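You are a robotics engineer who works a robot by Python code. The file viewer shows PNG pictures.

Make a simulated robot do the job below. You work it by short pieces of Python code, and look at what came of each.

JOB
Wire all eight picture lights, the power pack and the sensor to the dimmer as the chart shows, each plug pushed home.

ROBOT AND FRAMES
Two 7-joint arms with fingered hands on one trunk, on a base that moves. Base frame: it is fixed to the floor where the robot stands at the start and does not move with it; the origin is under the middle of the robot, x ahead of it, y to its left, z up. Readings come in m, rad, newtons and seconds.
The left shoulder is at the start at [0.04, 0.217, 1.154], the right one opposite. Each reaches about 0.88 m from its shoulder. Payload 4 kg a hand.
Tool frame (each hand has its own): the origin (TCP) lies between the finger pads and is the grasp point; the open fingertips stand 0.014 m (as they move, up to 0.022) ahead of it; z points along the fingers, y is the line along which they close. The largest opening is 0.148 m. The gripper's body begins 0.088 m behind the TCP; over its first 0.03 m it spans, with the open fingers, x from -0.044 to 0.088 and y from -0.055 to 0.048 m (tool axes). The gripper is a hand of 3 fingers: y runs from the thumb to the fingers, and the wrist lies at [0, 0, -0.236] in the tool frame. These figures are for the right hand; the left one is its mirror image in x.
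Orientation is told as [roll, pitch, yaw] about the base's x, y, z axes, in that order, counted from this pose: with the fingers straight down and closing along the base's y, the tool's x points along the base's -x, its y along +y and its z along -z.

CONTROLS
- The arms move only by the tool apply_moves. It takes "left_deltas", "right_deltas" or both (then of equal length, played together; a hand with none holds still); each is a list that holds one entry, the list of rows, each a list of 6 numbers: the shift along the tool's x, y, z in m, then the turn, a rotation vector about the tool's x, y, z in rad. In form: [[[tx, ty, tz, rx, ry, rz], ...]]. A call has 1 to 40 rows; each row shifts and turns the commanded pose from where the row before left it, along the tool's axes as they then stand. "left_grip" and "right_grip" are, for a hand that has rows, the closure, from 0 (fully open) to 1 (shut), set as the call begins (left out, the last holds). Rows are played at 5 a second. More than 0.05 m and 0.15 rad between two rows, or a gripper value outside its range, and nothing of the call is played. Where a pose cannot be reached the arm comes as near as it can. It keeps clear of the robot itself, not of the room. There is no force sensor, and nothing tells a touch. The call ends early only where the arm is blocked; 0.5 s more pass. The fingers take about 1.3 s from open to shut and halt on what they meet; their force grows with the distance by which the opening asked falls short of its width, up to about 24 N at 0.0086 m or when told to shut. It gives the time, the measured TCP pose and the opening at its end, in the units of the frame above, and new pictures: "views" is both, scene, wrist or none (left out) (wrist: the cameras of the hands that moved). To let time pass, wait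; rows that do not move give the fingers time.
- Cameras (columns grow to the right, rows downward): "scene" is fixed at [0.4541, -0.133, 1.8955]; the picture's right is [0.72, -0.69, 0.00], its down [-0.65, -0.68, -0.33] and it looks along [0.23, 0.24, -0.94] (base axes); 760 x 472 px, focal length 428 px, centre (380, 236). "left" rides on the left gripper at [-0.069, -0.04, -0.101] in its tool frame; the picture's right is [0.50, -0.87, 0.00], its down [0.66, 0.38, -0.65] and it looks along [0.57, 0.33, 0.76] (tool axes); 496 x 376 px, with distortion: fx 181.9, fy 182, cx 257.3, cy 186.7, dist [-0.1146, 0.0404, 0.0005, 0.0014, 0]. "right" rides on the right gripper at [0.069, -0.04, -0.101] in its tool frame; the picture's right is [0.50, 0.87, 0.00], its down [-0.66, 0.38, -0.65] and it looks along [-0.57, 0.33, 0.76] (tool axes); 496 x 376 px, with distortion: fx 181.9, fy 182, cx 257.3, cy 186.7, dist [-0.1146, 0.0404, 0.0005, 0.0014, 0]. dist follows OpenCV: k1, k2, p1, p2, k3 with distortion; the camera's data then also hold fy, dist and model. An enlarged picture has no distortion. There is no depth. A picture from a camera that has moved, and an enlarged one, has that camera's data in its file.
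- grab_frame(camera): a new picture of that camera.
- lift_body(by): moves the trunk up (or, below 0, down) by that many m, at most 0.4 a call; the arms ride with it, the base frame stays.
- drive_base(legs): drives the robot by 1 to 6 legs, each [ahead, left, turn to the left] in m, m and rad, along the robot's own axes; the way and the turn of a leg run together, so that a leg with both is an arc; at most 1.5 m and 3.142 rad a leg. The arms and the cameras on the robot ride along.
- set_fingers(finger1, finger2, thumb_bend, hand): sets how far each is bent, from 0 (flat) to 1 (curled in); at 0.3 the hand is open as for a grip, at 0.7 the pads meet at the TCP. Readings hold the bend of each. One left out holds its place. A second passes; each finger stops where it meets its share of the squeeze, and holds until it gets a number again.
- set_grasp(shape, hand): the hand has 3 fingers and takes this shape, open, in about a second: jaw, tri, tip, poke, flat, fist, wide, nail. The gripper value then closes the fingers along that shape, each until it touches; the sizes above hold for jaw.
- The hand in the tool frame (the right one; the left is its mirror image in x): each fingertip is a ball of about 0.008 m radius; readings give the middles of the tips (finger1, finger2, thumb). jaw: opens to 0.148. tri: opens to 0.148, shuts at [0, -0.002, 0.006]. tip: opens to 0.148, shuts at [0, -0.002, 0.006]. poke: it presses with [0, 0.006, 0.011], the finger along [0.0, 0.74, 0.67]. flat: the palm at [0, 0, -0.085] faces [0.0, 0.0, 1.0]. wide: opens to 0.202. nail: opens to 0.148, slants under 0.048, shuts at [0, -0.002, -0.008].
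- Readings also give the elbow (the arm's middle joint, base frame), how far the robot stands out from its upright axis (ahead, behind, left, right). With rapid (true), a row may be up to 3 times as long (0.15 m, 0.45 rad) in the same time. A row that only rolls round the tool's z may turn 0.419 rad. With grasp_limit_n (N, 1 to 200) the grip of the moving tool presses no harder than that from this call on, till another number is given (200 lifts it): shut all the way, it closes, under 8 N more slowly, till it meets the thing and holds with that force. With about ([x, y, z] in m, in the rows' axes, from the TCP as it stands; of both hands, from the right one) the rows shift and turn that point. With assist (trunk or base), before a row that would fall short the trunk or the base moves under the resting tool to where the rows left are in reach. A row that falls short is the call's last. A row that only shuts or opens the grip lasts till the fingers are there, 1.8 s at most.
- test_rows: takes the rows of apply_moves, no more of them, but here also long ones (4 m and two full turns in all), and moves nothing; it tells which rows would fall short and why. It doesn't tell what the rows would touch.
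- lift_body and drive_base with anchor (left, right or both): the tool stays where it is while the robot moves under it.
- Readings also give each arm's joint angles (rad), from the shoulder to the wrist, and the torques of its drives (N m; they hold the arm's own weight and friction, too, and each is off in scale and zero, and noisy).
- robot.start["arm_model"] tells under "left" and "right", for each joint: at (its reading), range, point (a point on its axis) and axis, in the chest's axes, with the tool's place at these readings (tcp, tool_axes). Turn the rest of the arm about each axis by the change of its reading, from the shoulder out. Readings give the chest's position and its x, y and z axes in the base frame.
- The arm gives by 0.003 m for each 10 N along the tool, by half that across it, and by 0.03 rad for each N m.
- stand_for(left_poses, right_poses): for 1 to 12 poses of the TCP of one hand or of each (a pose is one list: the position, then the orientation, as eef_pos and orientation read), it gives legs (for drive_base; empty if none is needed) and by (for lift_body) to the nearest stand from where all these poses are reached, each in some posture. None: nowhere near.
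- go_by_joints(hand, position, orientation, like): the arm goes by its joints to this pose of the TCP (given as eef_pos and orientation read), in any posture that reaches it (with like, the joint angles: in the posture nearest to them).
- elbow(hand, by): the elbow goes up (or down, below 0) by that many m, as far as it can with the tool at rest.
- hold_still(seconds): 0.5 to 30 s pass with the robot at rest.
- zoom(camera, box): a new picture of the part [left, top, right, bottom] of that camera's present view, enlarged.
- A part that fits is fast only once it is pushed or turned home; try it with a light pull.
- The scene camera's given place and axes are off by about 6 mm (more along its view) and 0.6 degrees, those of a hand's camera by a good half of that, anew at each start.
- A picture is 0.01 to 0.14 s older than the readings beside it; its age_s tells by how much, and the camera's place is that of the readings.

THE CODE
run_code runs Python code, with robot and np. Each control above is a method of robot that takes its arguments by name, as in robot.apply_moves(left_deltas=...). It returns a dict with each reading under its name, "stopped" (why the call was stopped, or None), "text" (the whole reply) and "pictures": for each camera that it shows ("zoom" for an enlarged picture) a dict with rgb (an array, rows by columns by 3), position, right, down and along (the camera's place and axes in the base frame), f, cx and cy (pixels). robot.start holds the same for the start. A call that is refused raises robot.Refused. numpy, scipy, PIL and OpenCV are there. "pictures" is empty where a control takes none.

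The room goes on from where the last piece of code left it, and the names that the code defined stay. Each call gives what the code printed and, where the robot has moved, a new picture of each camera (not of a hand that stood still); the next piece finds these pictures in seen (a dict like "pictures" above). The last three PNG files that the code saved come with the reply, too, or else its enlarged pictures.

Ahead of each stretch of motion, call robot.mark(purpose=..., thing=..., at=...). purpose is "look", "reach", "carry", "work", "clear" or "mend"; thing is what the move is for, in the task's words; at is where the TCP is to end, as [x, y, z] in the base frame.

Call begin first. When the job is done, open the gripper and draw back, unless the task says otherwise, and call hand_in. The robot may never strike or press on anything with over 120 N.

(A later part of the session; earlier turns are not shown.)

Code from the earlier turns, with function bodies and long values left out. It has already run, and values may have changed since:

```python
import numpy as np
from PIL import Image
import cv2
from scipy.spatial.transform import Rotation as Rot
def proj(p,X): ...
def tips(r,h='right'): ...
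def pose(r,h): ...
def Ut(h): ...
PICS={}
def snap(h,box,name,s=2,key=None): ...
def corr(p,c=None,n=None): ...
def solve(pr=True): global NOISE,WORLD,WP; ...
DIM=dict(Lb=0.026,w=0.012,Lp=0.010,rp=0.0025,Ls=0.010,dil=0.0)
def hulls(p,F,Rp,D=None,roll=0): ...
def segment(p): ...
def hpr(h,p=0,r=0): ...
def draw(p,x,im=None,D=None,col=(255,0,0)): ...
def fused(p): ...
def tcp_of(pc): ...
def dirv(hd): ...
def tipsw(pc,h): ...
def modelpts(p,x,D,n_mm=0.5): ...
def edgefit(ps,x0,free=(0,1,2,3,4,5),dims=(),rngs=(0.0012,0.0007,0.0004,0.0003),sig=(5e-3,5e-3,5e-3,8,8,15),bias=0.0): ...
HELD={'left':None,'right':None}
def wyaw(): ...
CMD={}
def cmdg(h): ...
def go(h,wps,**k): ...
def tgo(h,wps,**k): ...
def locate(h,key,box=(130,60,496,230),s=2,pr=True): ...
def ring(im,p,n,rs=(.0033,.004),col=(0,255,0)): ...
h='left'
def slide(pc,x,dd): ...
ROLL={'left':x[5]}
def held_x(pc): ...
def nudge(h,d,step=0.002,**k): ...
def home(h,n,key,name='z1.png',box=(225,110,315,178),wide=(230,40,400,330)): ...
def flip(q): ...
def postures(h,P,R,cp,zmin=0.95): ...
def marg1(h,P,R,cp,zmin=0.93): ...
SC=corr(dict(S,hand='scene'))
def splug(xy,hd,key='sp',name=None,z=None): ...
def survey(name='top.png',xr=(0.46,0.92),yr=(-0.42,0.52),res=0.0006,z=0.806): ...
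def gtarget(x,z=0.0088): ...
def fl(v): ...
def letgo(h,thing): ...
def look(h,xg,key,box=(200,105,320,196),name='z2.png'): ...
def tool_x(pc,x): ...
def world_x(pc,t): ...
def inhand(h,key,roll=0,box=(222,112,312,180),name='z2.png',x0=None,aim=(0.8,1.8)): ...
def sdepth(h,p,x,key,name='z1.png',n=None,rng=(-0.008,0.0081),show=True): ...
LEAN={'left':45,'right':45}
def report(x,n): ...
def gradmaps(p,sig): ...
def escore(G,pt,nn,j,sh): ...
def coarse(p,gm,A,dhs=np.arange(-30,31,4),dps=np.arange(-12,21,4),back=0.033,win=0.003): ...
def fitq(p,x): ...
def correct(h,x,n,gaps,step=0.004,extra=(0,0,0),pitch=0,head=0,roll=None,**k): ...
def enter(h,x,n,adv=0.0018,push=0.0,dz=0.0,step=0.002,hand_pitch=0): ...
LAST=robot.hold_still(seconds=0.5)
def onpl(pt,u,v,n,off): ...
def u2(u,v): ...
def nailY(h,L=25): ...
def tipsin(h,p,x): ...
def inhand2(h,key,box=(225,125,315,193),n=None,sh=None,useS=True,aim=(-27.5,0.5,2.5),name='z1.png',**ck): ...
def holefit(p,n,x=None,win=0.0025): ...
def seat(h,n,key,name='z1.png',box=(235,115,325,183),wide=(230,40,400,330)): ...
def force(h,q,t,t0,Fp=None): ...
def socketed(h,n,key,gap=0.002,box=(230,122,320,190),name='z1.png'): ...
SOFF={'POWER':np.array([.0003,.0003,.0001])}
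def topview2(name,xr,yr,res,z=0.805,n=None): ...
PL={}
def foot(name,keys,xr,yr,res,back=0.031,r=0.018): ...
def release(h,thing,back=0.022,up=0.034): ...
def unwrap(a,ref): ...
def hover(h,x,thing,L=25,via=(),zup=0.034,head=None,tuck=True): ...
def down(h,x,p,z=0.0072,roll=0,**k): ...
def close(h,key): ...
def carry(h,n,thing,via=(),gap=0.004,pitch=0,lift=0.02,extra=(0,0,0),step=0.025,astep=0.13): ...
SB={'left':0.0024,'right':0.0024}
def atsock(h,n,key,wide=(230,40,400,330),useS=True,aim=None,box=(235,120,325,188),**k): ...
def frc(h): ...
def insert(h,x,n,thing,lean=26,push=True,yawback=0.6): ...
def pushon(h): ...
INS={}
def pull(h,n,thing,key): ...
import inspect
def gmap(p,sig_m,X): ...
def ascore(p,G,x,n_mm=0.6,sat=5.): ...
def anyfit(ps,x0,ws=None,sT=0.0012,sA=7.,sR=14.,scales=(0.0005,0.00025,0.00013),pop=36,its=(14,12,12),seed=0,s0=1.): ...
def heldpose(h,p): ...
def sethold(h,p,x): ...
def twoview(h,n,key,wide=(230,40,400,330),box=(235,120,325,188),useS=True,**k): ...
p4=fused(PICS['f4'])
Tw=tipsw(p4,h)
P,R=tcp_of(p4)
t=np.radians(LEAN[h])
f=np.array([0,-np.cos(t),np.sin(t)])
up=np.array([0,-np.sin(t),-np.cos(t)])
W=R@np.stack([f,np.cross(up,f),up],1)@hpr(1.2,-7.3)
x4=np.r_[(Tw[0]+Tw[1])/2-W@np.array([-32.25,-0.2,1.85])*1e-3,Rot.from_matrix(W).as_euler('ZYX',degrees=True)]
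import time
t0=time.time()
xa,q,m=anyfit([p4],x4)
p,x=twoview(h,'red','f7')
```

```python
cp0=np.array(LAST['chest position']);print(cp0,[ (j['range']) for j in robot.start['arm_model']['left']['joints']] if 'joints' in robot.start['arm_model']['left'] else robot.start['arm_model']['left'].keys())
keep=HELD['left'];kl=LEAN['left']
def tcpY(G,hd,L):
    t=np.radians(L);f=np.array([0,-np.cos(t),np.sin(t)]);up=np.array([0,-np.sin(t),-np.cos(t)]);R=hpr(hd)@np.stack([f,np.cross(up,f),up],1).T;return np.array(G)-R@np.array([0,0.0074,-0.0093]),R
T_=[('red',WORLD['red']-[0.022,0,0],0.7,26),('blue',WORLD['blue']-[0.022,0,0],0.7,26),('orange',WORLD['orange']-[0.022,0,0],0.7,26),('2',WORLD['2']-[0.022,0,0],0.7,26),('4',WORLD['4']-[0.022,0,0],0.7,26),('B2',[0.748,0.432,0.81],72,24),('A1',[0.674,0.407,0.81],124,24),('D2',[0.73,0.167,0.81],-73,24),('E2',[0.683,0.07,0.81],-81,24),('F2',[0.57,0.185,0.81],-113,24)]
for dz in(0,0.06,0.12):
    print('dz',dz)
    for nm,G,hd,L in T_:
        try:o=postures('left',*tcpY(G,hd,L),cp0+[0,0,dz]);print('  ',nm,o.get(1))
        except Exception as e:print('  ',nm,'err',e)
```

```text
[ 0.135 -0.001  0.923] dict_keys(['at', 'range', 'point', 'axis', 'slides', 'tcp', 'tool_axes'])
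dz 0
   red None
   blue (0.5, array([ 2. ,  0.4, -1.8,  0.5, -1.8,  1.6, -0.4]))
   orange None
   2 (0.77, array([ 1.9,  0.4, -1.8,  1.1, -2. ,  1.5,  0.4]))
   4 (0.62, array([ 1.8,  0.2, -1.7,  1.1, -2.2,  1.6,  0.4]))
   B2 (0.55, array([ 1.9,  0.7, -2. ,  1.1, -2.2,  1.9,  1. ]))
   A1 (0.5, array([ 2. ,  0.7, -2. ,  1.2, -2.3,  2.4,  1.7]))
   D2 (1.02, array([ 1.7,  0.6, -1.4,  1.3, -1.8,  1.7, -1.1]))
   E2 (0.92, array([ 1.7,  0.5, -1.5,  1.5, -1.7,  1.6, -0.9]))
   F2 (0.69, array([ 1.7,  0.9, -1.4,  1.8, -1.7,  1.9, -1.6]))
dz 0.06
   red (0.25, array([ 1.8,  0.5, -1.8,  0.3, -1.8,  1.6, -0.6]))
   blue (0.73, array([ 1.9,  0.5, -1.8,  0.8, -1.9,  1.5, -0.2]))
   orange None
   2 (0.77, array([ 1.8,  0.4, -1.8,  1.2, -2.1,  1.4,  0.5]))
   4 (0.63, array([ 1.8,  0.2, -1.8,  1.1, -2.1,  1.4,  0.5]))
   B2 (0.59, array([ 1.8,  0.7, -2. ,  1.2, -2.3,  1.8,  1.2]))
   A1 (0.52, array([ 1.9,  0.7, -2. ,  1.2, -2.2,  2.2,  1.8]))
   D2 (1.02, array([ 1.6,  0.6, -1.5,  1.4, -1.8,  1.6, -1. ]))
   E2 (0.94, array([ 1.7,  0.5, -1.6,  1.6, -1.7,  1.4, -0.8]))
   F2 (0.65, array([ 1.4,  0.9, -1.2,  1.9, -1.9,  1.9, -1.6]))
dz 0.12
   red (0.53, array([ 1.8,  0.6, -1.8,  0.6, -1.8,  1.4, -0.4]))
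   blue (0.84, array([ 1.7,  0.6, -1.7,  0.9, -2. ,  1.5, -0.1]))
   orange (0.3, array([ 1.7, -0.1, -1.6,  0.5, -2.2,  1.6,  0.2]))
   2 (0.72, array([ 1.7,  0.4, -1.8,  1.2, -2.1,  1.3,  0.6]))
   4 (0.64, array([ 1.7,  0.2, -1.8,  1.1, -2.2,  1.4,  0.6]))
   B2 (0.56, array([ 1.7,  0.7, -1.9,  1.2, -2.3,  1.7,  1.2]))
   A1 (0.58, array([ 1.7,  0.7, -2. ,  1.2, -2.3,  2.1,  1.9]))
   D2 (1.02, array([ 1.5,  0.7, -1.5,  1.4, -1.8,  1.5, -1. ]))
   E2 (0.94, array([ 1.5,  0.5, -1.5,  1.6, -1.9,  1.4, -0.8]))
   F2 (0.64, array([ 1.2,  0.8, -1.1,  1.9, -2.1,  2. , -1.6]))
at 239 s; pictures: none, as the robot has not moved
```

```python
robot.mark(purpose='carry',thing='plug of the cable for the red light',at=fl(CMD['left'][0]))
Pb={k:pose(LAST,k) for k in('left','right')}
r=robot.lift_body(by=0.13,anchor='both');LAST=r
print(r['stopped'],r['time_s'],r['chest position'])
for k in('left','right'):
    P,R=pose(r,k);print(k,((P-Pb[k][0])*1e3).round(1),((P-CMD[k][0])*1e3).round(1),np.degrees(Rot.from_matrix(R@CMD[k][1].T).as_rotvec()).round(2),np.round(r[k+'_joint angles'],2),r[k+'_elbow'])
print(r['text'][:600])
p,x=twoview(h,'red','f8')
```

```text
None 241.6 [0.1356, 0.0003, 1.057]
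left [-1.8 -1.  -0.5] [-3.7 -1.7 -1.3] [-0.34  0.13  1.09] [ 1.84  0.69 -1.92  0.83 -1.74  1.42 -0.28] [0.46, 0.4278, 1.1275]
right [-0.2 -0.9 -0.3] [-0.2  1.  -1.1] [0. 0. 0.] [ 1.64  0.8  -1.51  1.36 -2.25  2.08  2.38] [0.4436, -0.4576, 1.0796]
time_s: 241.6
left_eef_pos: [0.8329, 0.4253, 0.9118]
left_orientation: [-0.376, 0.006, 1.581]
left_finger_gap: 0.0257
left_shape: fingers
left_bend: [0.75, 0.75, 1.0]
left_fingertips: [[-0.0085, 0.002, -0.0096], [0.0092, 0.0011, -0.0097], [0.001, 0.027, -0.0408]]
left_joint angles: [1.838, 0.689, -1.925, 0.834, -1.742, 1.415, -0.279]
left_joint torques: [19.53, -0.8, 4.91, -2.02, -0.17, -0.29, 0.12]
left_elbow: [0.46, 0.4278, 1.1275]
right_eef_pos: [0.6988, -0.3343, 0.8733]
right_orientation: [0.002, 0.004, -0.946]
right_finger_gap: 0.0258
right_shape: nail
right_bend: [0.69, 0.69, 0.56]
right
locate [-1.   0.4 -0.7] hole [-0.1 -0.1  0. ] 630 | mono [175] [ 0.2 -0.1  0.   0.1 -0.2  0.2]
tip-socket [-8.7 -0.4  3.8] F-socket [-17.8  -1.1   1.7] head,pitch 4.0 -12.8
scene hole [ 0.1 -0.1 -0. ] 606 slide 0.6 score 174 54 both [168, 166]
in hand: yaw,pitch [  3.3 -12.3] tips [[-32.4, 11.1, 4.1], [-32.6, -6.6, 4.7]]
tip-socket [-8.6 -0.9  3.2] F-socket [-17.7  -1.4   1.2] head,pitch 3.3 -11.9
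at 242 s; pictures: scene, z1.png
```

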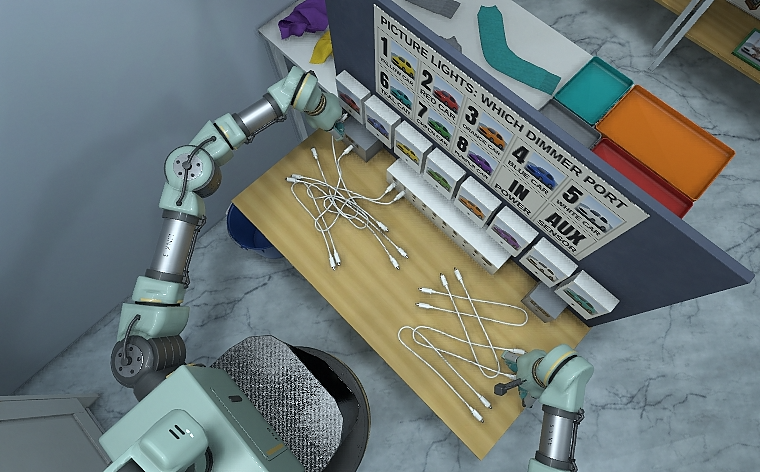

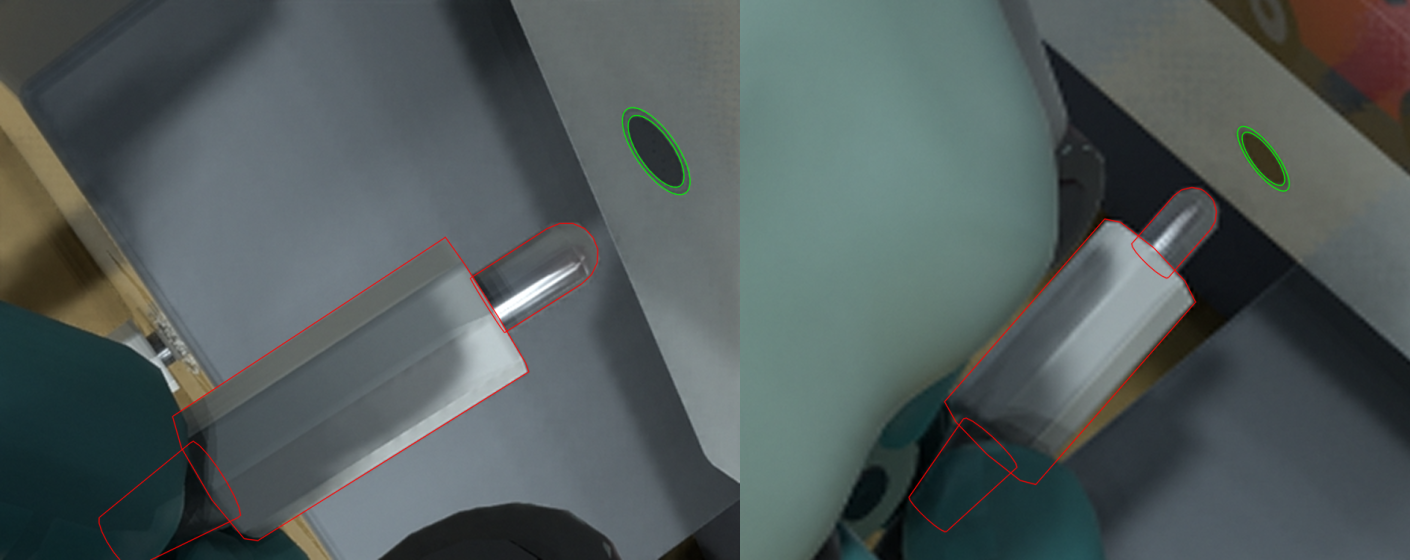

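```python
for k in('left','right'):CMD[k]=pose(LAST,k)
r=insert(h,x,'red','plug in the red light',lean=26,push=False)
p,x=twoview(h,'red','f9',sA=10)
```

```text
lean now 21.5 hand heading 0.1
t 244.5 None tcp [0.846 0.427 0.918] meas-cmd [-0.5 -1.4 -0.1] tq [20.6 -1.3  6.2 -3.3 -0.6 -1.3  0.2]
[[-0.0062, 0.0035, -0.0101], [0.0092, 0.0012, -0.0091]]
force [5.  1.2 1.4]
locate [0. 0. 0.] hole [-0.9  0.  -0.1] 434 | mono [162] [-0.7 -0.  -1.  -0.2  1.8 -0.1]
tip-socket [ 2.6 -0.8 -1.4] F-socket [-6.7 -0.9 -1. ] head,pitch 0.2 2.1
scene hole [-0.1 -0.1 -0. ] 171 slide -0.6 score 130 46 both [155, 158]
in hand: yaw,pitch [3.2 3.7] tips [[-34.3, 9.1, 5.3], [-32.6, -6.4, 5.4]]
tip-socket [ 2.5 -0.  -0.1] F-socket [-6.8 -0.3 -0.1] head,pitch 1.7 -0.2
at 245 s; pictures: scene, left, z1.png
```

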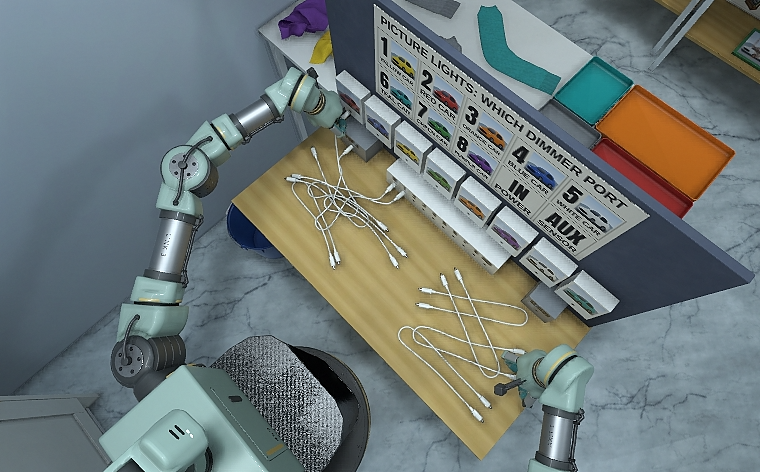

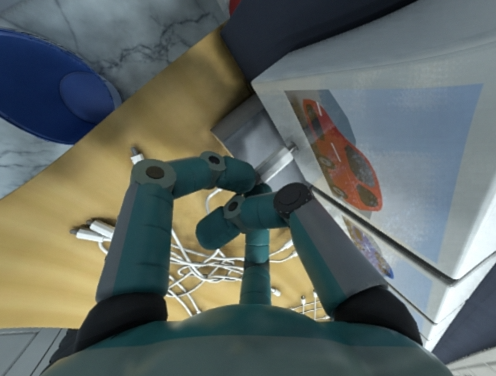

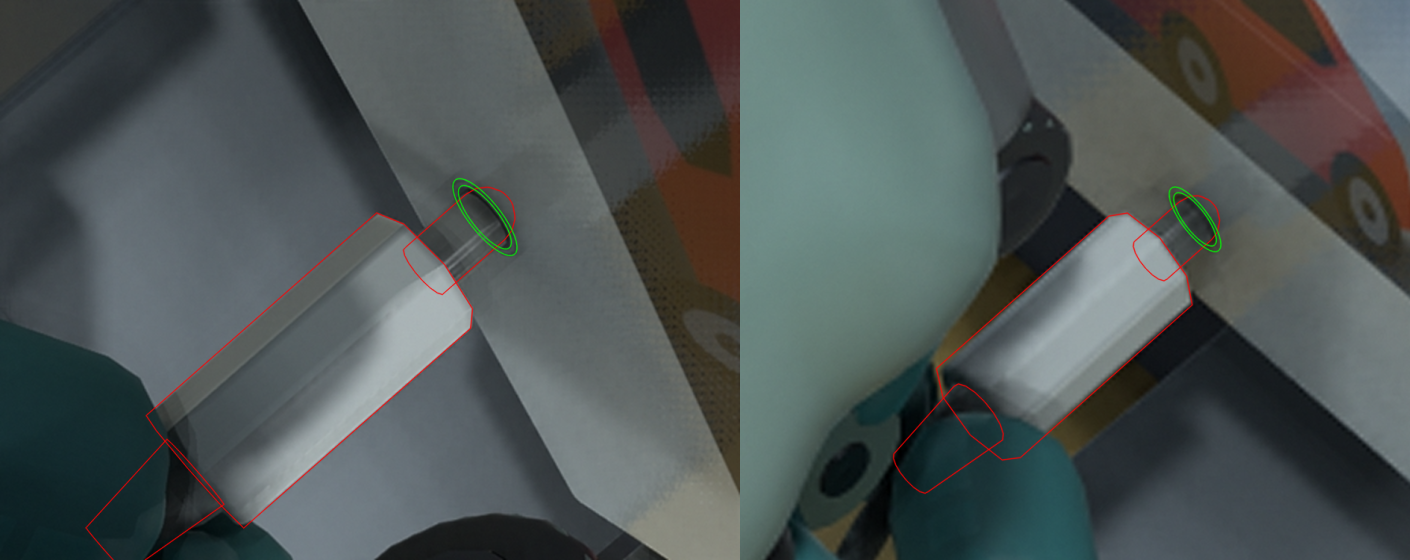

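```python
r=pushon(h)
p,x=twoview(h,'red','f10',sA=6,sT=0.002)
```

```text
t 246.3 None tcp [0.857 0.428 0.922] meas-cmd [-6.3 -0.4  0.5] tq [22.9 -3.4  6.5 -4.  -0.7 -3.8  0.2]
[[-0.0068, 0.01, -0.0088], [0.0095, 0.0075, -0.0079]]
force [19.   2.3  1.2]
locate [0. 0. 0.] hole [-0.4 -2.3  1.6] 35 | mono [120] [-0.9  0.7 -0.7  0.3 -0.7  1. ]
tip-socket [13.9  3.6  6.4] F-socket [4.6 3.  5.7] head,pitch 3.9 -4.2
scene hole [-2.  -0.  -0.5] 43 slide 4.2 score 65 41 both [112, 88]
in hand: yaw,pitch [2.2 4.1] tips [[-39.0, 10.0, 5.3], [-37.0, -6.4, 5.6]]
tip-socket [15.1 -0.1  0.5] F-socket [ 5.8 -0.2  0.6] head,pitch 0.8 0.3
at 246 s; pictures: scene, left, z1.png
```

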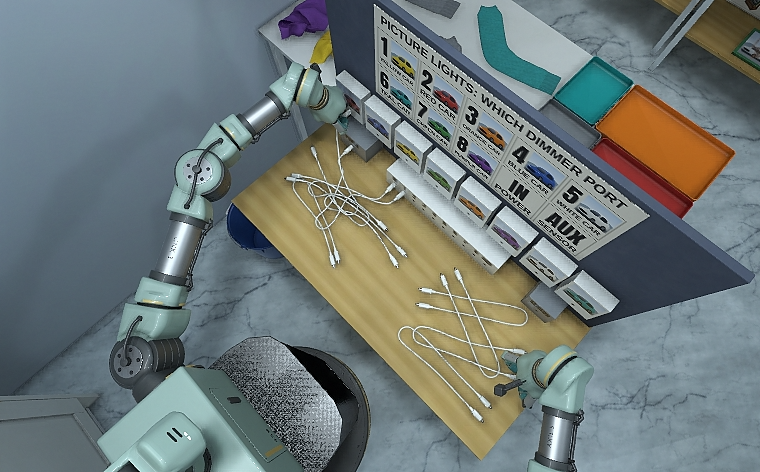

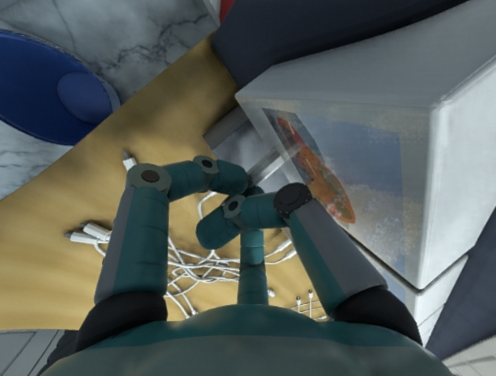

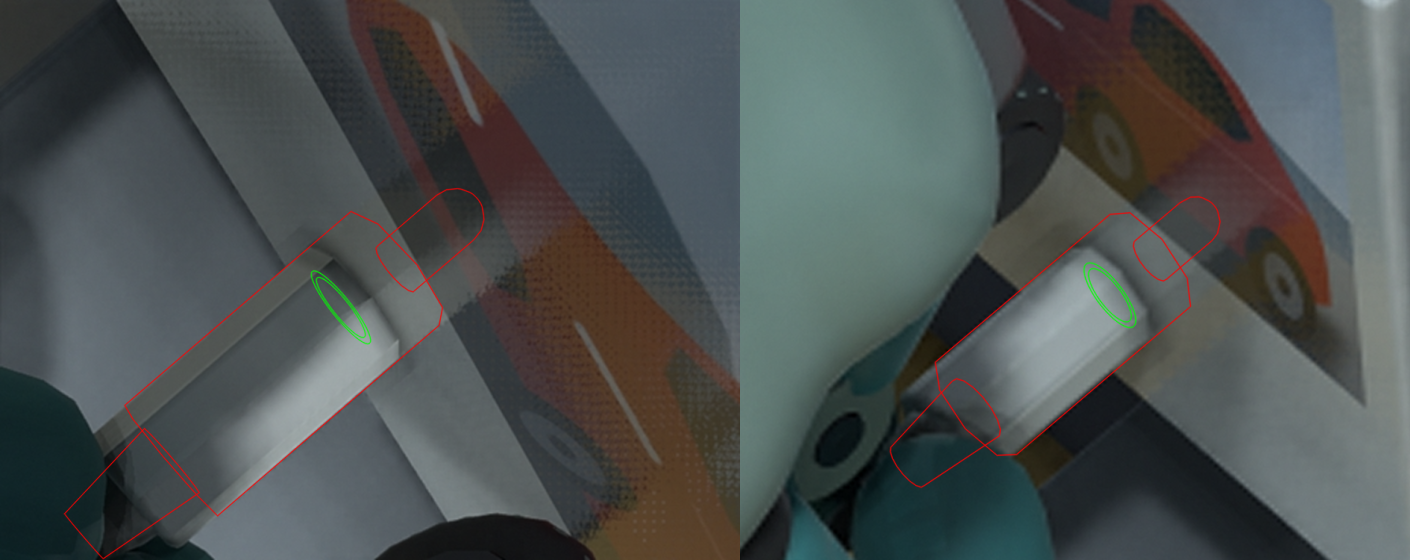

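```python
def bscore(p,G,x):
    (pt,nn,j),m=modelpts(p,x,DIM,n_mm=0.4);k=j==0;pt=pt[k];nn=nn[k];i=np.clip(np.rint(pt-.5).astype(int),0,[G.shape[1]-1,G.shape[0]-1]);g=G[i[:,1],i[:,0]].reshape(-1,3,2)
    gn=np.linalg.norm((g*nn[:,None]).sum(2),axis=1);gt=np.linalg.norm(g[...,0]*nn[:,1,None]-g[...,1]*nn[:,0,None],axis=1);return np.log1p(np.maximum(gn-0.8*gt,0)/1.5).sum()*0.4
def seatfit(p,n,lat=0.0006,rolls=(0,10,20,30,40,50)):
    G=gmap(p,0.00015,WORLD[n]);a=dirv(wyaw());c=np.cross(a,WORLD[n]-p['position']);c/=np.linalg.norm(c);best=(-1,)
    for l in np.arange(-lat,lat*1.01,0.0003):
        for ro in rolls:
            s=bscore(p,G,np.r_[WORLD[n]+l*c-0.001*a,wyaw(),0,ro])+bscore(p,G,np.r_[WORLD[n]+l*c,wyaw(),0,ro])
            if s>best[0]:best=(s,l,ro)
    _,l,ro=best;gs=np.arange(-0.002,0.0071,0.00025);S_=np.array([max(bscore(p,G,np.r_[WORLD[n]+l*c-g*a,wyaw(),0,r_]) for r_ in(ro-5,ro,ro+5)) for g in gs]);i=S_.argmax()
    return np.r_[WORLD[n]+l*c-gs[i]*a,wyaw(),0,ro],gs[i],S_[i],np.median(S_)
def seat(h,n,key,box=(230,122,320,190),name='z1.png'):
    ims=[]
    if h:
        if h=='right':box=(496-box[2]+18,box[1],496-box[0]+18,box[3])
        p=fused(snap(h,box,None,s=2,key=key));x,g,s,m=seatfit(p,n,lat=0.0018);print('hand gap',round(g*1e3,2),round(s),round(m),end='  ')
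        im=p['rgb'].copy()
        for u in hulls(p,x[:3],hpr(x[3]),DIM,x[5])[0]:cv2.circle(im,tuple(u.astype(int)),2,(255,0,0),-1)
        ims.append(cv2.resize(im,(740,560),interpolation=cv2.INTER_AREA))
    uv=proj(SC,WORLD[n])[0];b=corr(snap('scene',[uv[0]-20,uv[1]-12,uv[0]+16,uv[1]+14],None,s=2,key=key+'s'));b['position']=b['position']+SOFF.get(n,0)
    x,g,s,m=seatfit(b,n);print('scene gap',round(g*1e3,2),round(s),round(m));im=b['rgb'].copy()
    for u in hulls(b,WORLD[n],hpr(x[3]),DIM,x[5])[0]:cv2.circle(im,tuple(u.astype(int)),2,(255,0,0),-1)
    c=proj(b,WORLD[n])[0].astype(int);im=im[max(0,c[1]-280):c[1]+430,max(0,c[0]-560):c[0]+290];ims.append(cv2.resize(im,(int(im.shape[1]*560/im.shape[0]),560),interpolation=cv2.INTER_AREA))
    im=np.hstack(ims)
    if name:Image.fromarray(im).save(name)
    return im
def pull(h,n,thing,key):
    T2,R2,tl=INS[h];Pt=T2+dirv(wyaw())*0.003+[0,0,-0.001]-R2@tl;robot.mark(purpose='work',thing='light pull on the '+thing,at=fl(Pt))
    r=tgo(h,[(Pt,R2,0.005)]);frc(h);return seat(h,n,key)
seat(h,'red','f11',name='z0.png')
_=pull(h,'red','plug in the red light','f12')
```

```text
hand gap -1.75 111 83  scene gap -0.25 129 102
t 247.2 None tcp [0.852 0.427 0.917] meas-cmd [ 2.6 -1.3  0.1] tq [20.2  0.1  4.7 -2.1 -0.3 -0.2  0.2]
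force [-1.1  0.8  0.9]
hand gap -0.75 128 97  scene gap 0.0 108 83
at 247 s; pictures: scene, left, z0.png, z1.png
```

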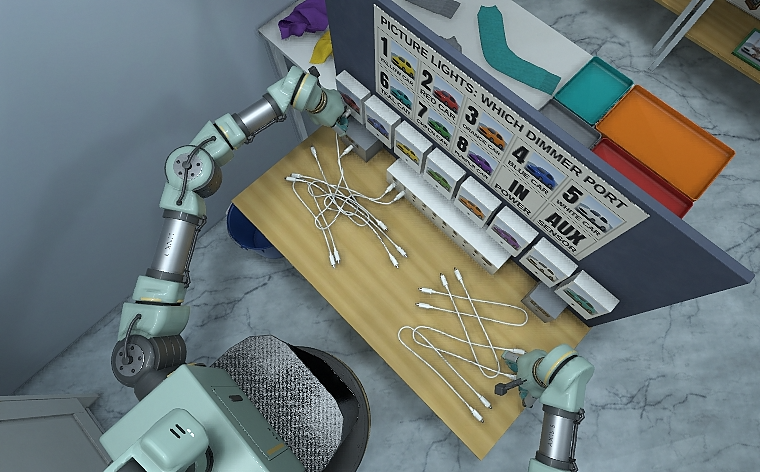

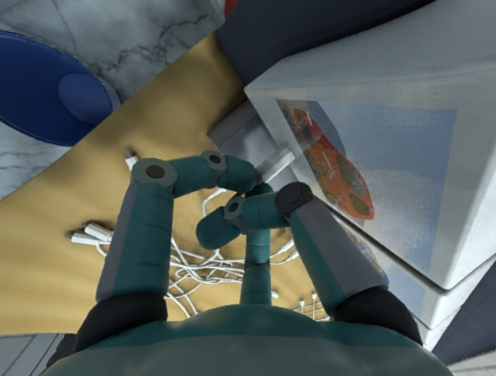

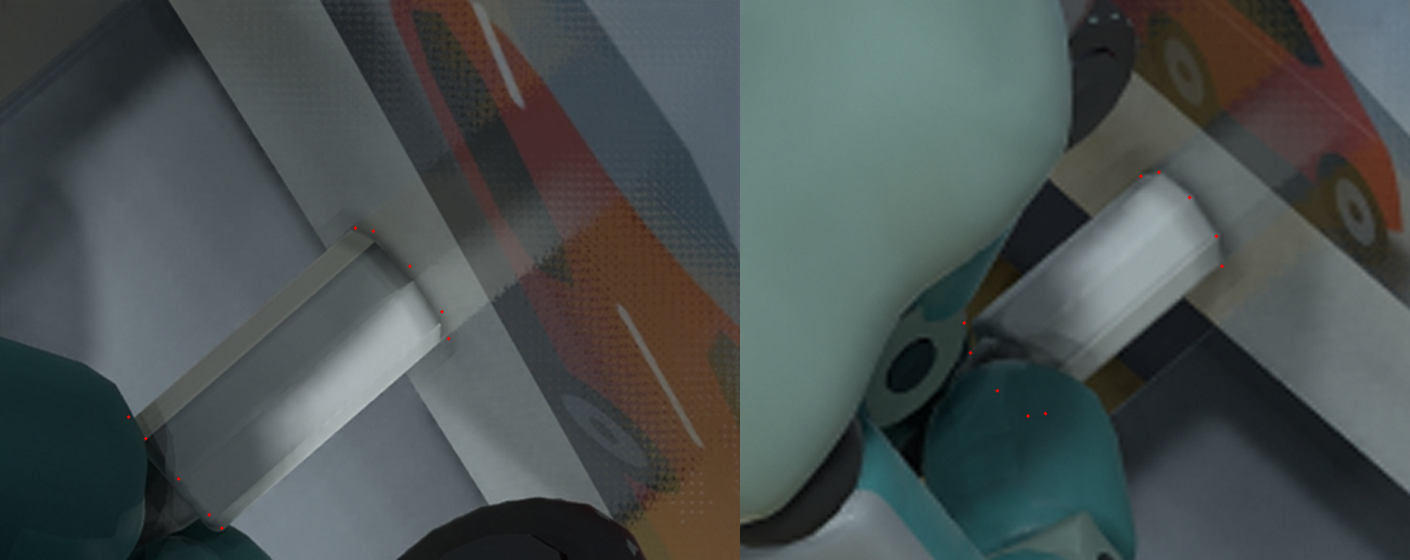

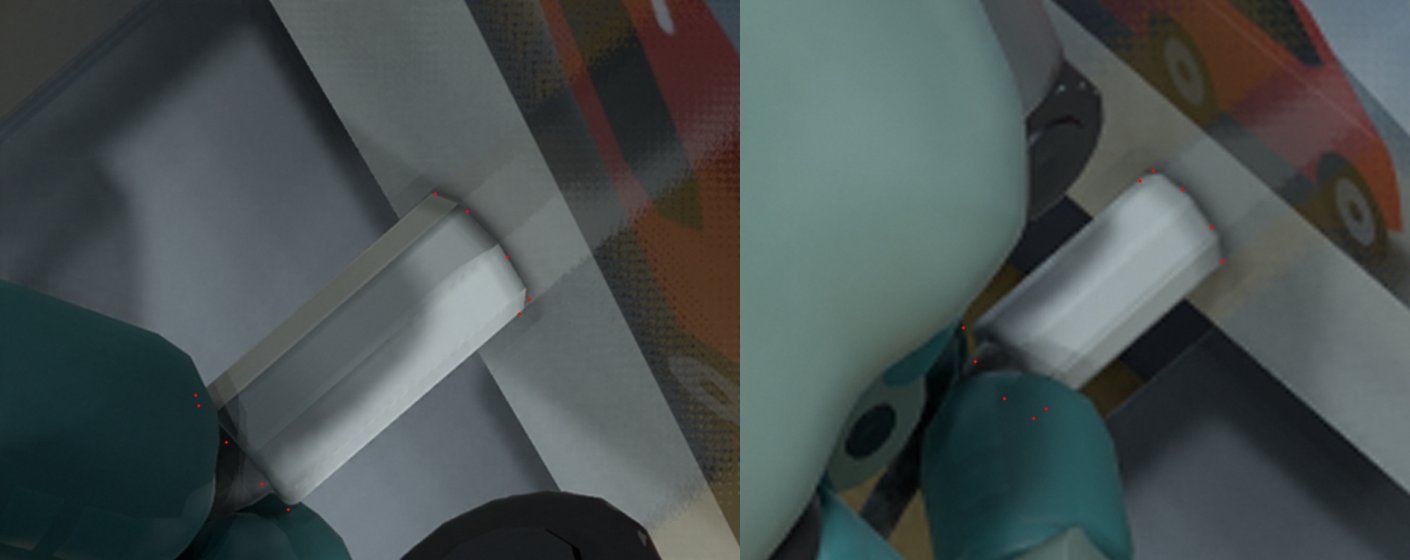

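```python
topview2('top.png',(0.52,0.92),(-0.02,0.56),0.0005)
PL['B2'],im=splug((0.757,0.461),72,name='z1.png')
```

```text
scene plug [0.7636, 0.4766, 0.8074, 67.4318, 0.0, -11.2132] (0.38, [120])
at 247 s; pictures: top.png, z1.png
```

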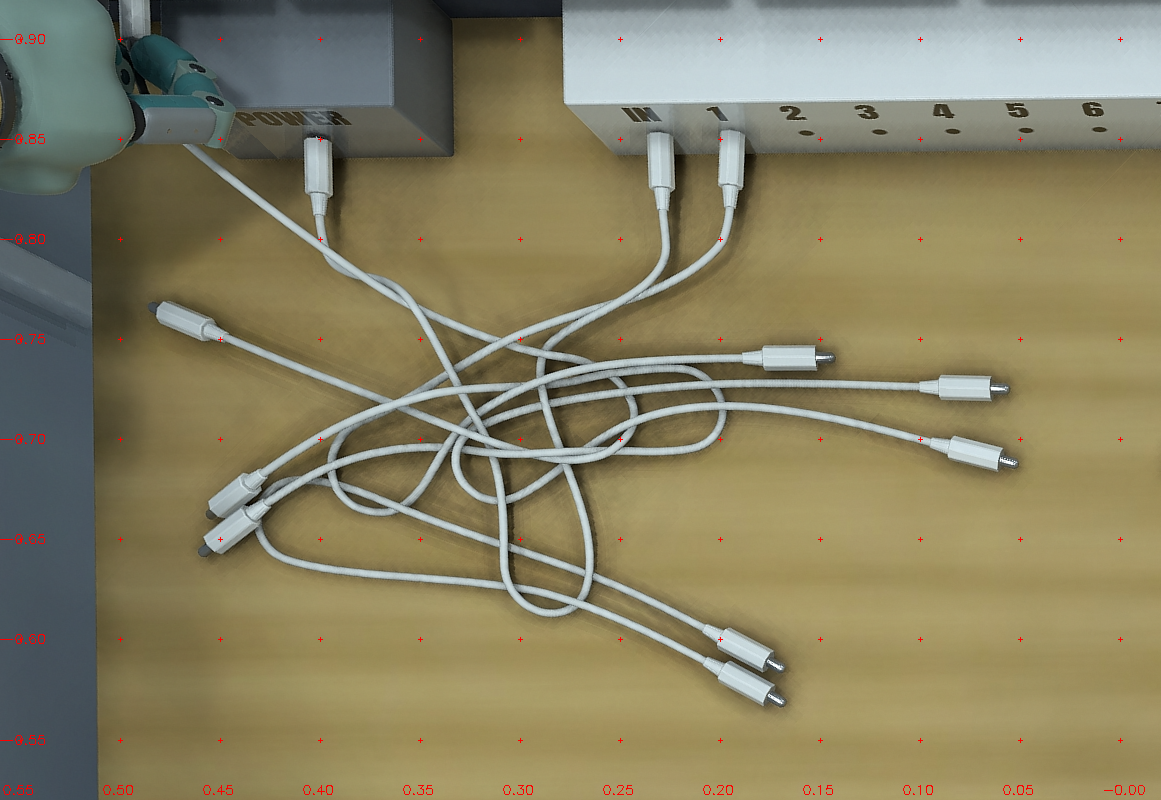

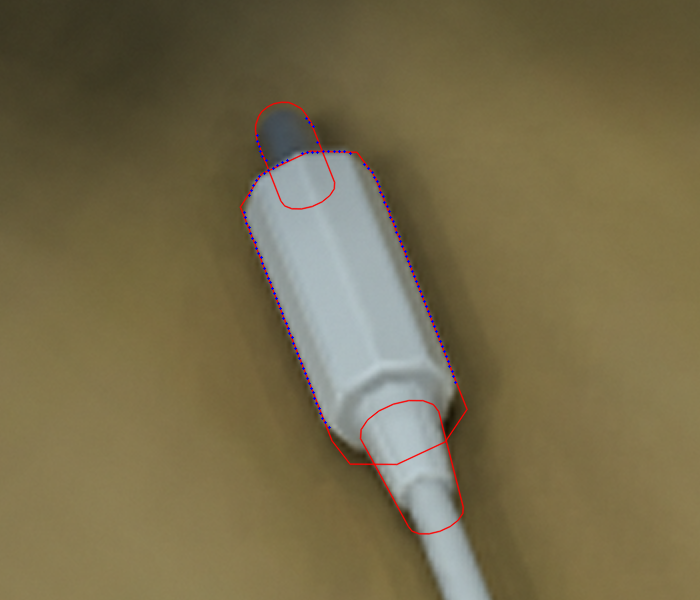

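```python
topview2('top.png',(0.64,0.80),(0.18,0.42),0.00018,z=0.808)
```

```text
at 247 s; pictures: top.png
```

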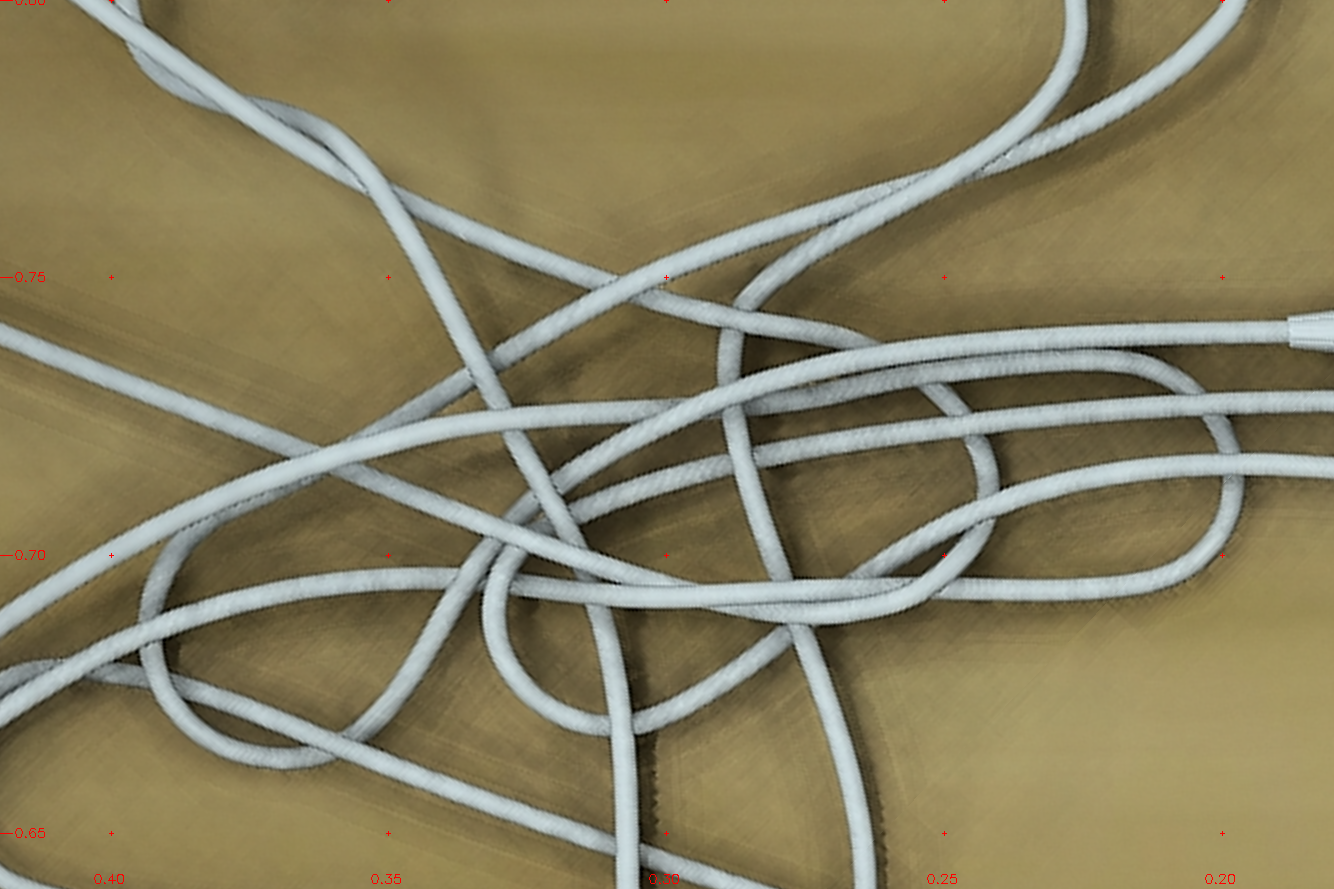

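```python
r=release(h,'plug in the red light')
r=hover(h,PL['B2'],'other plug of the red light cable',L=25,via=[(np.array([0.765,0.452,0.935]),35,0,0,0.03)])
p,x=look(h,PL['B2'],'g1',box=(205,105,325,196),name='z1.png');tipsin(h,p,x)
_=seat(None,'red','g1r',name='z2.png')
```

```text
bend [0.66, 0.65, 1.0] r [0.018 0.018 0.028] z [ 0.004  0.006 -0.038] pair dist 0.0488
t 252.3 left stop None G [0.751 0.446 0.844] hpr [67.7 -0.3  0.2] meas-cmd mm [ 0.2  0.7 -0.2] [ 0.25 -0.27  0.23] q [ 1.82  0.74 -2.07  1.24 -2.22  1.62  1.21] tq [18.4 -0.5  5.6 -2.1 -0.4 -0.2  0.1]
bend [0.71, 0.72, 0.59] r [0.016 0.015 0.014] z [-0.008 -0.008 -0.008] pair dist 0.0262
bend [0.71, 0.71, 0.97] r [0.016 0.016 0.025] z [-0.008 -0.008 -0.034] pair dist 0.0338
elbow [0.4492, 0.4457, 1.115]
hand plug [0.7655, 0.4776, 0.8074, 70.4511, 0.0, -23.9683] (0.67, [144]) vs guess [ 1.9  1.   0.   3.   0.  -0. ]
tips in plug frame [[-34.6, 17.3, 34.6], [-35.6, -9.1, 34.8]]
scene gap 0.25 140 117
at 253 s; pictures: scene, left, z1.png, z2.png
```

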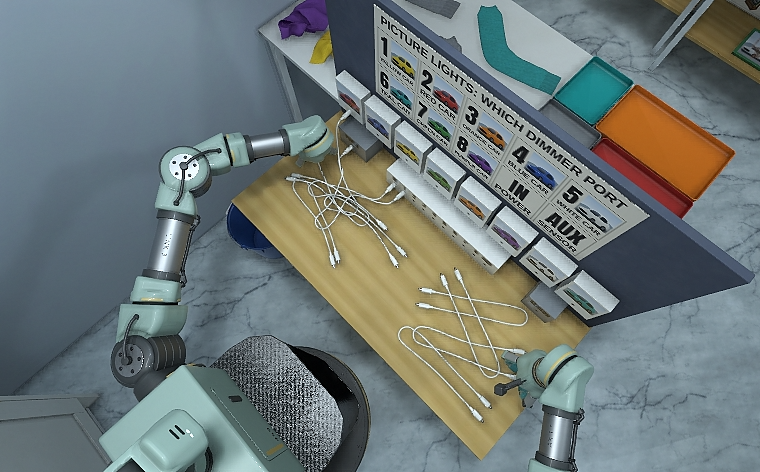

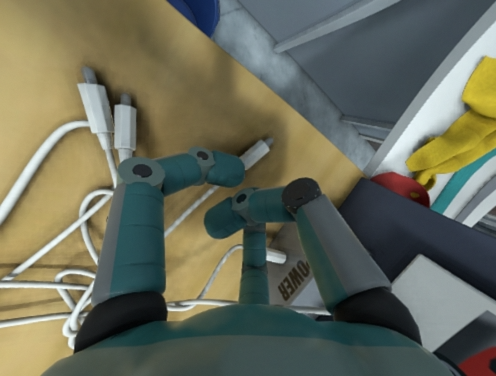

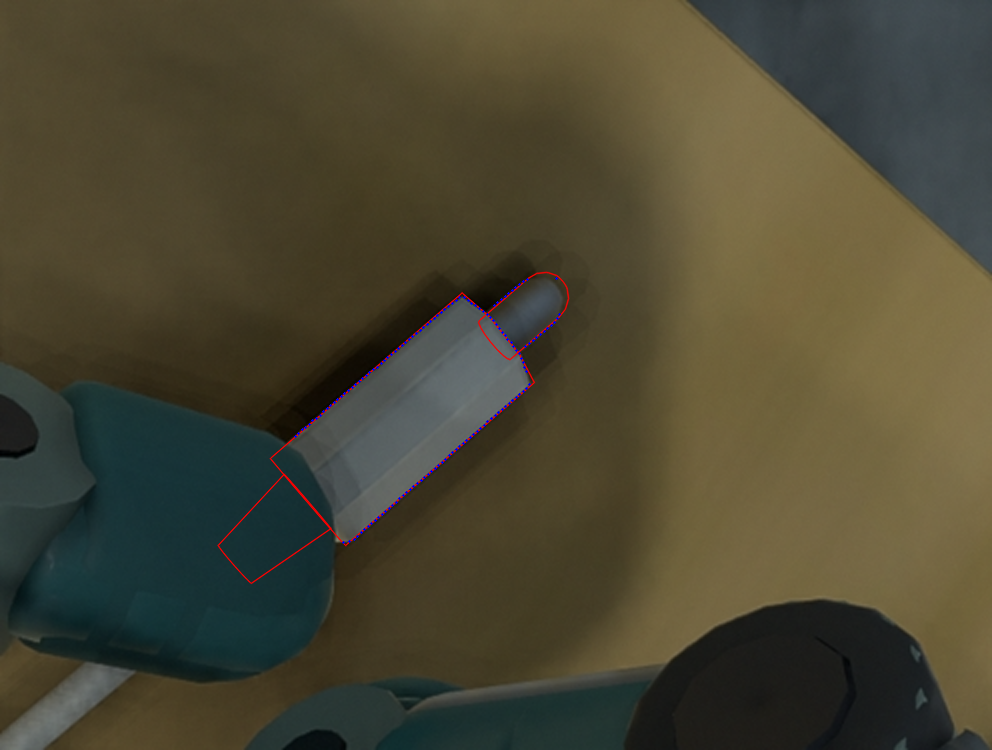

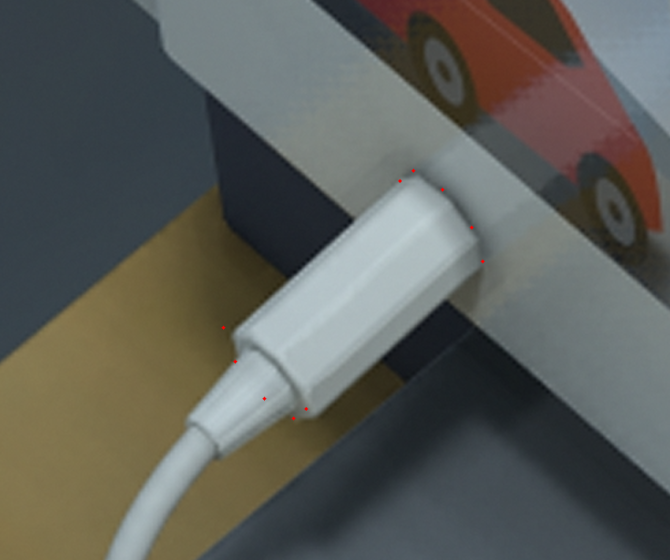

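```python
b=corr(PICS['sp'])
for ps,fr in(([p],(0,1,3,4,5)),([p],(0,1,2,3,4,5)),([p,b],(0,1,2,3,4,5))):
    a=edgefit(ps,x,free=fr,sig=(3e-3,3e-3,3e-3,6,6,25));print(a[0].round(4).tolist(),a[2][:2],round(fitq(p,a[0])))
a,q,m=anyfit([p],x,sT=0.002);print(a.round(4).tolist(),q)
Image.fromarray(draw(p,a)).save('z1.png')
```

```text
[0.7653, 0.477, 0.8074, 67.4068, 5.9008, -24.0316] (0.84, [156]) 2205
[0.7668, 0.4772, 0.8047, 67.8628, 5.0832, -22.4431] (0.38, [159]) 2275
[0.766, 0.477, 0.8062, 67.375, 6.012, -24.0494] (0.39, [158, 49]) 2237
[0.7669, 0.4772, 0.8044, 68.3818, 4.5311, -21.4536] [201]
at 253 s; pictures: z1.png
```

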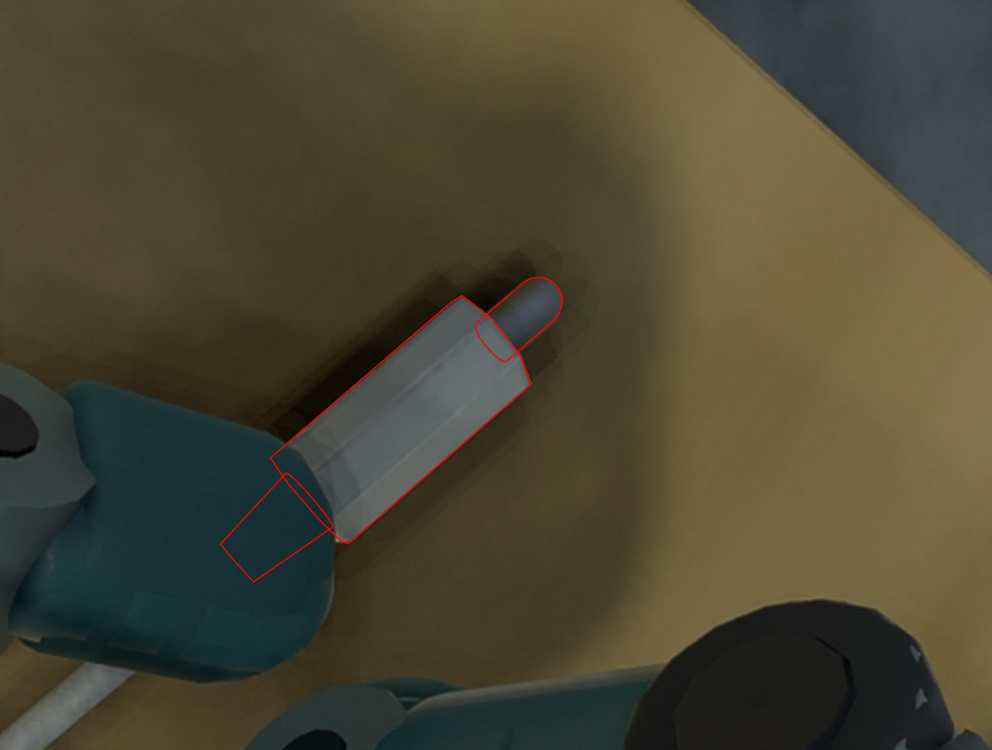

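```python
x=np.array([0.7656,0.4771,0.8068,67.4,5.5,-24])
r=down(h,x,p)
p,x=look(h,x,'g2',box=(215,115,325,198),name='z1.png');tipsin(h,p,x)
```

```text
t 255.1 left stop None G [0.756 0.45  0.809] hpr [67.7 -0.  -0.1] meas-cmd mm [1.1 1.  0.2] [ 0.36 -0.2   0.04] q [ 1.74  0.74 -2.05  1.2  -2.22  1.56  1.24] tq [17.2 -0.8  5.4 -2.3 -0.2 -0.1  0.1]
force [ 0.3  0.1 -1.5] [[-0.0131, 0.0086, -0.008], [0.012, 0.0069, -0.008]]
hand plug [0.7659, 0.4778, 0.8068, 69.2538, 5.5, 3.0318] (0.35, [140]) vs guess [0.3 0.7 0.  1.9 0.  0. ]
tips in plug frame [[-30.2, 13.8, -1.1], [-29.5, -11.3, -0.2]]
at 255 s; pictures: scene, left, z1.png
```

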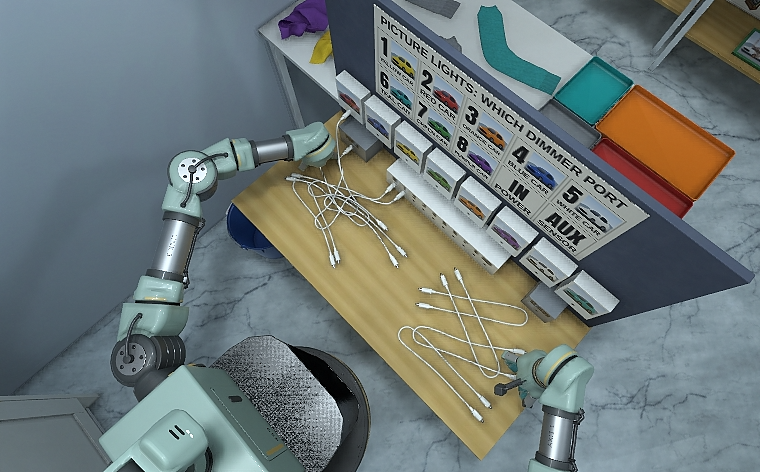

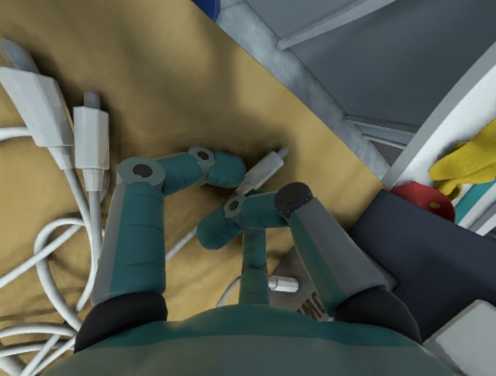

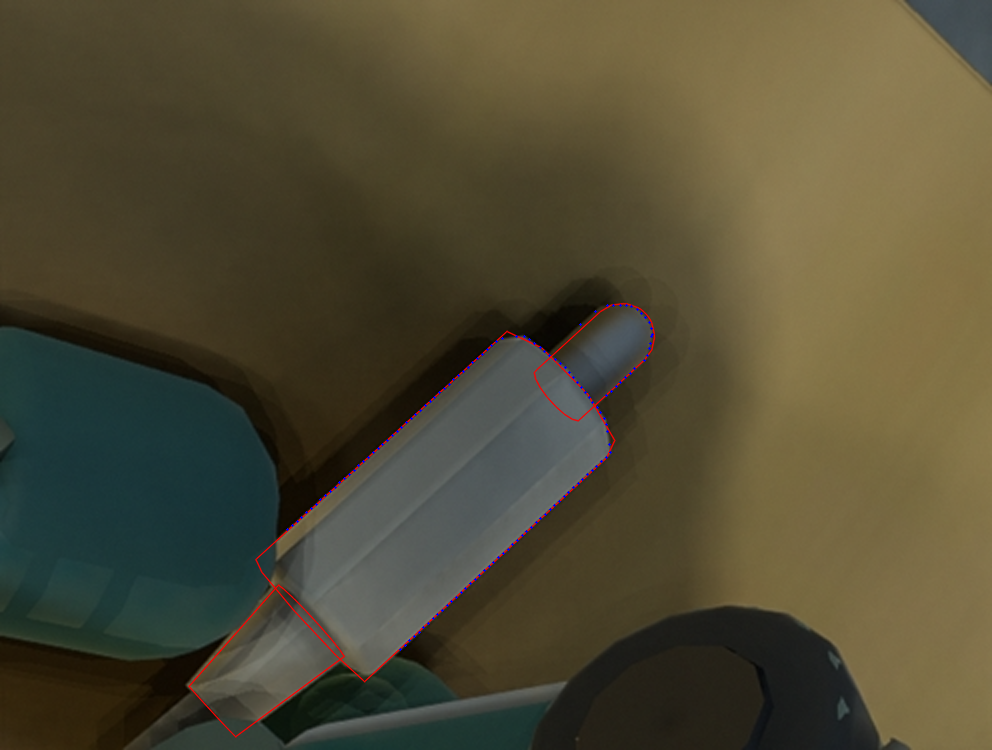

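```python
p,x=close(h,'g3')
```

```text
bend [0.77, 0.77, 1.0] r [0.004 0.006 0.027] z [-0.011 -0.011 -0.043] pair dist 0.0422
[[-0.0042, -0.0004, -0.0113], [0.0057, 0.0017, -0.0112]] tip distance 10.1
score 1507 mono tips mid [-33.2   2.4  -5.8] grip slide 2.4 in hand: yaw,pitch [-13.5  -9.1] fit (0.17, [100]) tips [[-33.7, 8.1, -4.4], [-33.4, -1.9, -5.4]] F z 23.3
at 257 s; pictures: scene, z1.png
```

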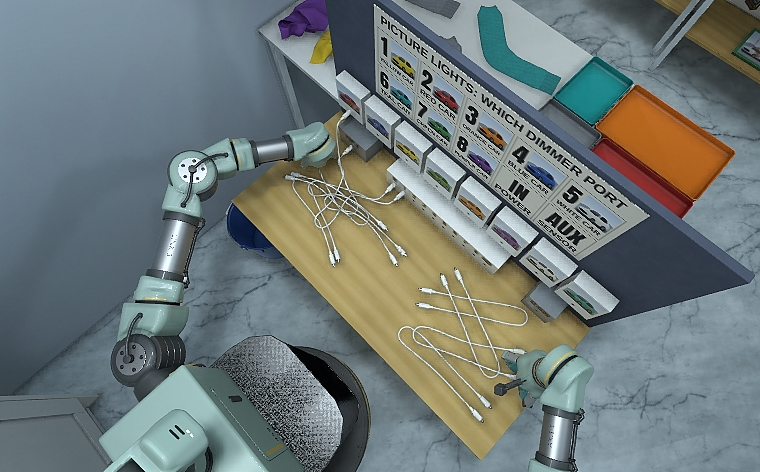

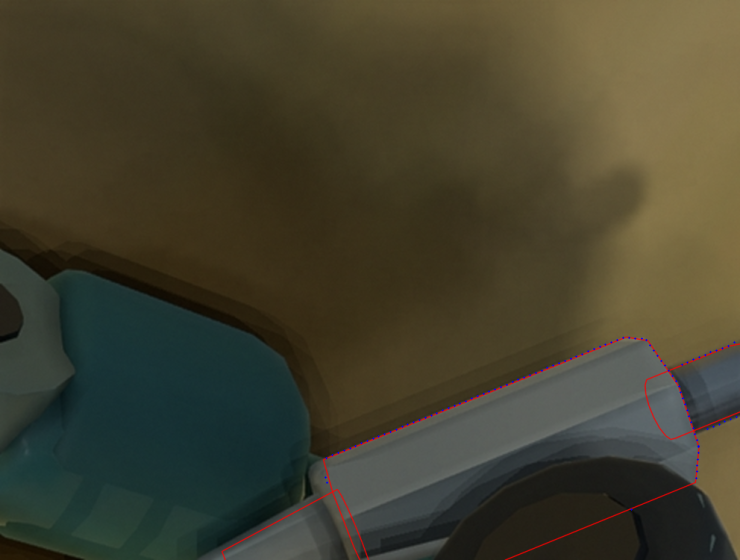

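```python
pw=fused(snap(h,(175,120,335,240),None,s=1.3,key='g4'));Image.fromarray(draw(pw,x)).save('z1.png');print(x.round(4))
print(LAST['left_joint torques'],LAST['left_finger_gap'])
```

```text
[  0.779   0.479   0.825  54.199  -9.123 -22.29 ]
[18.25, -0.02, 5.57, -2.28, -0.37, -0.17, 0.13] 0.0265
at 257 s; pictures: z1.png
```

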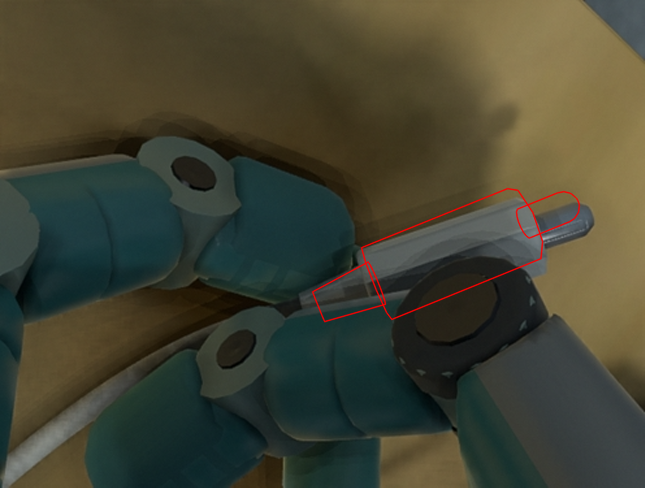

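```python
nailY(h,25);G,e=cmdg(h);robot.mark(purpose='mend',thing='other plug of the red light cable',at=fl(CMD[h][0]+[0,0,0.034]))
r=go(h,[(G+[0,0,0.003],*e,0.0015),(G+[0,0,0.034],*e,0.011)],left_grip=0.88)
tips(r,h)
pw=fused(snap(h,(175,100,335,220),'z1.png',s=1.3,key='g5'))
```

```text
t 259.3 left stop None G [0.754 0.447 0.842] hpr [67.7 -0.  -0.1] meas-cmd mm [-0.3 -1.7 -0.8] [ 0.36 -0.2   0.1 ] q [ 1.81  0.74 -2.06  1.21 -2.22  1.61  1.19] tq [18.6 -0.9  5.5 -2.1 -0.6 -0.1  0.2]
bend [0.71, 0.71, 0.59] r [0.017 0.016 0.017] z [-0.009 -0.008 -0.008] pair dist 0.0286
at 259 s; pictures: scene, left, z1.png
```

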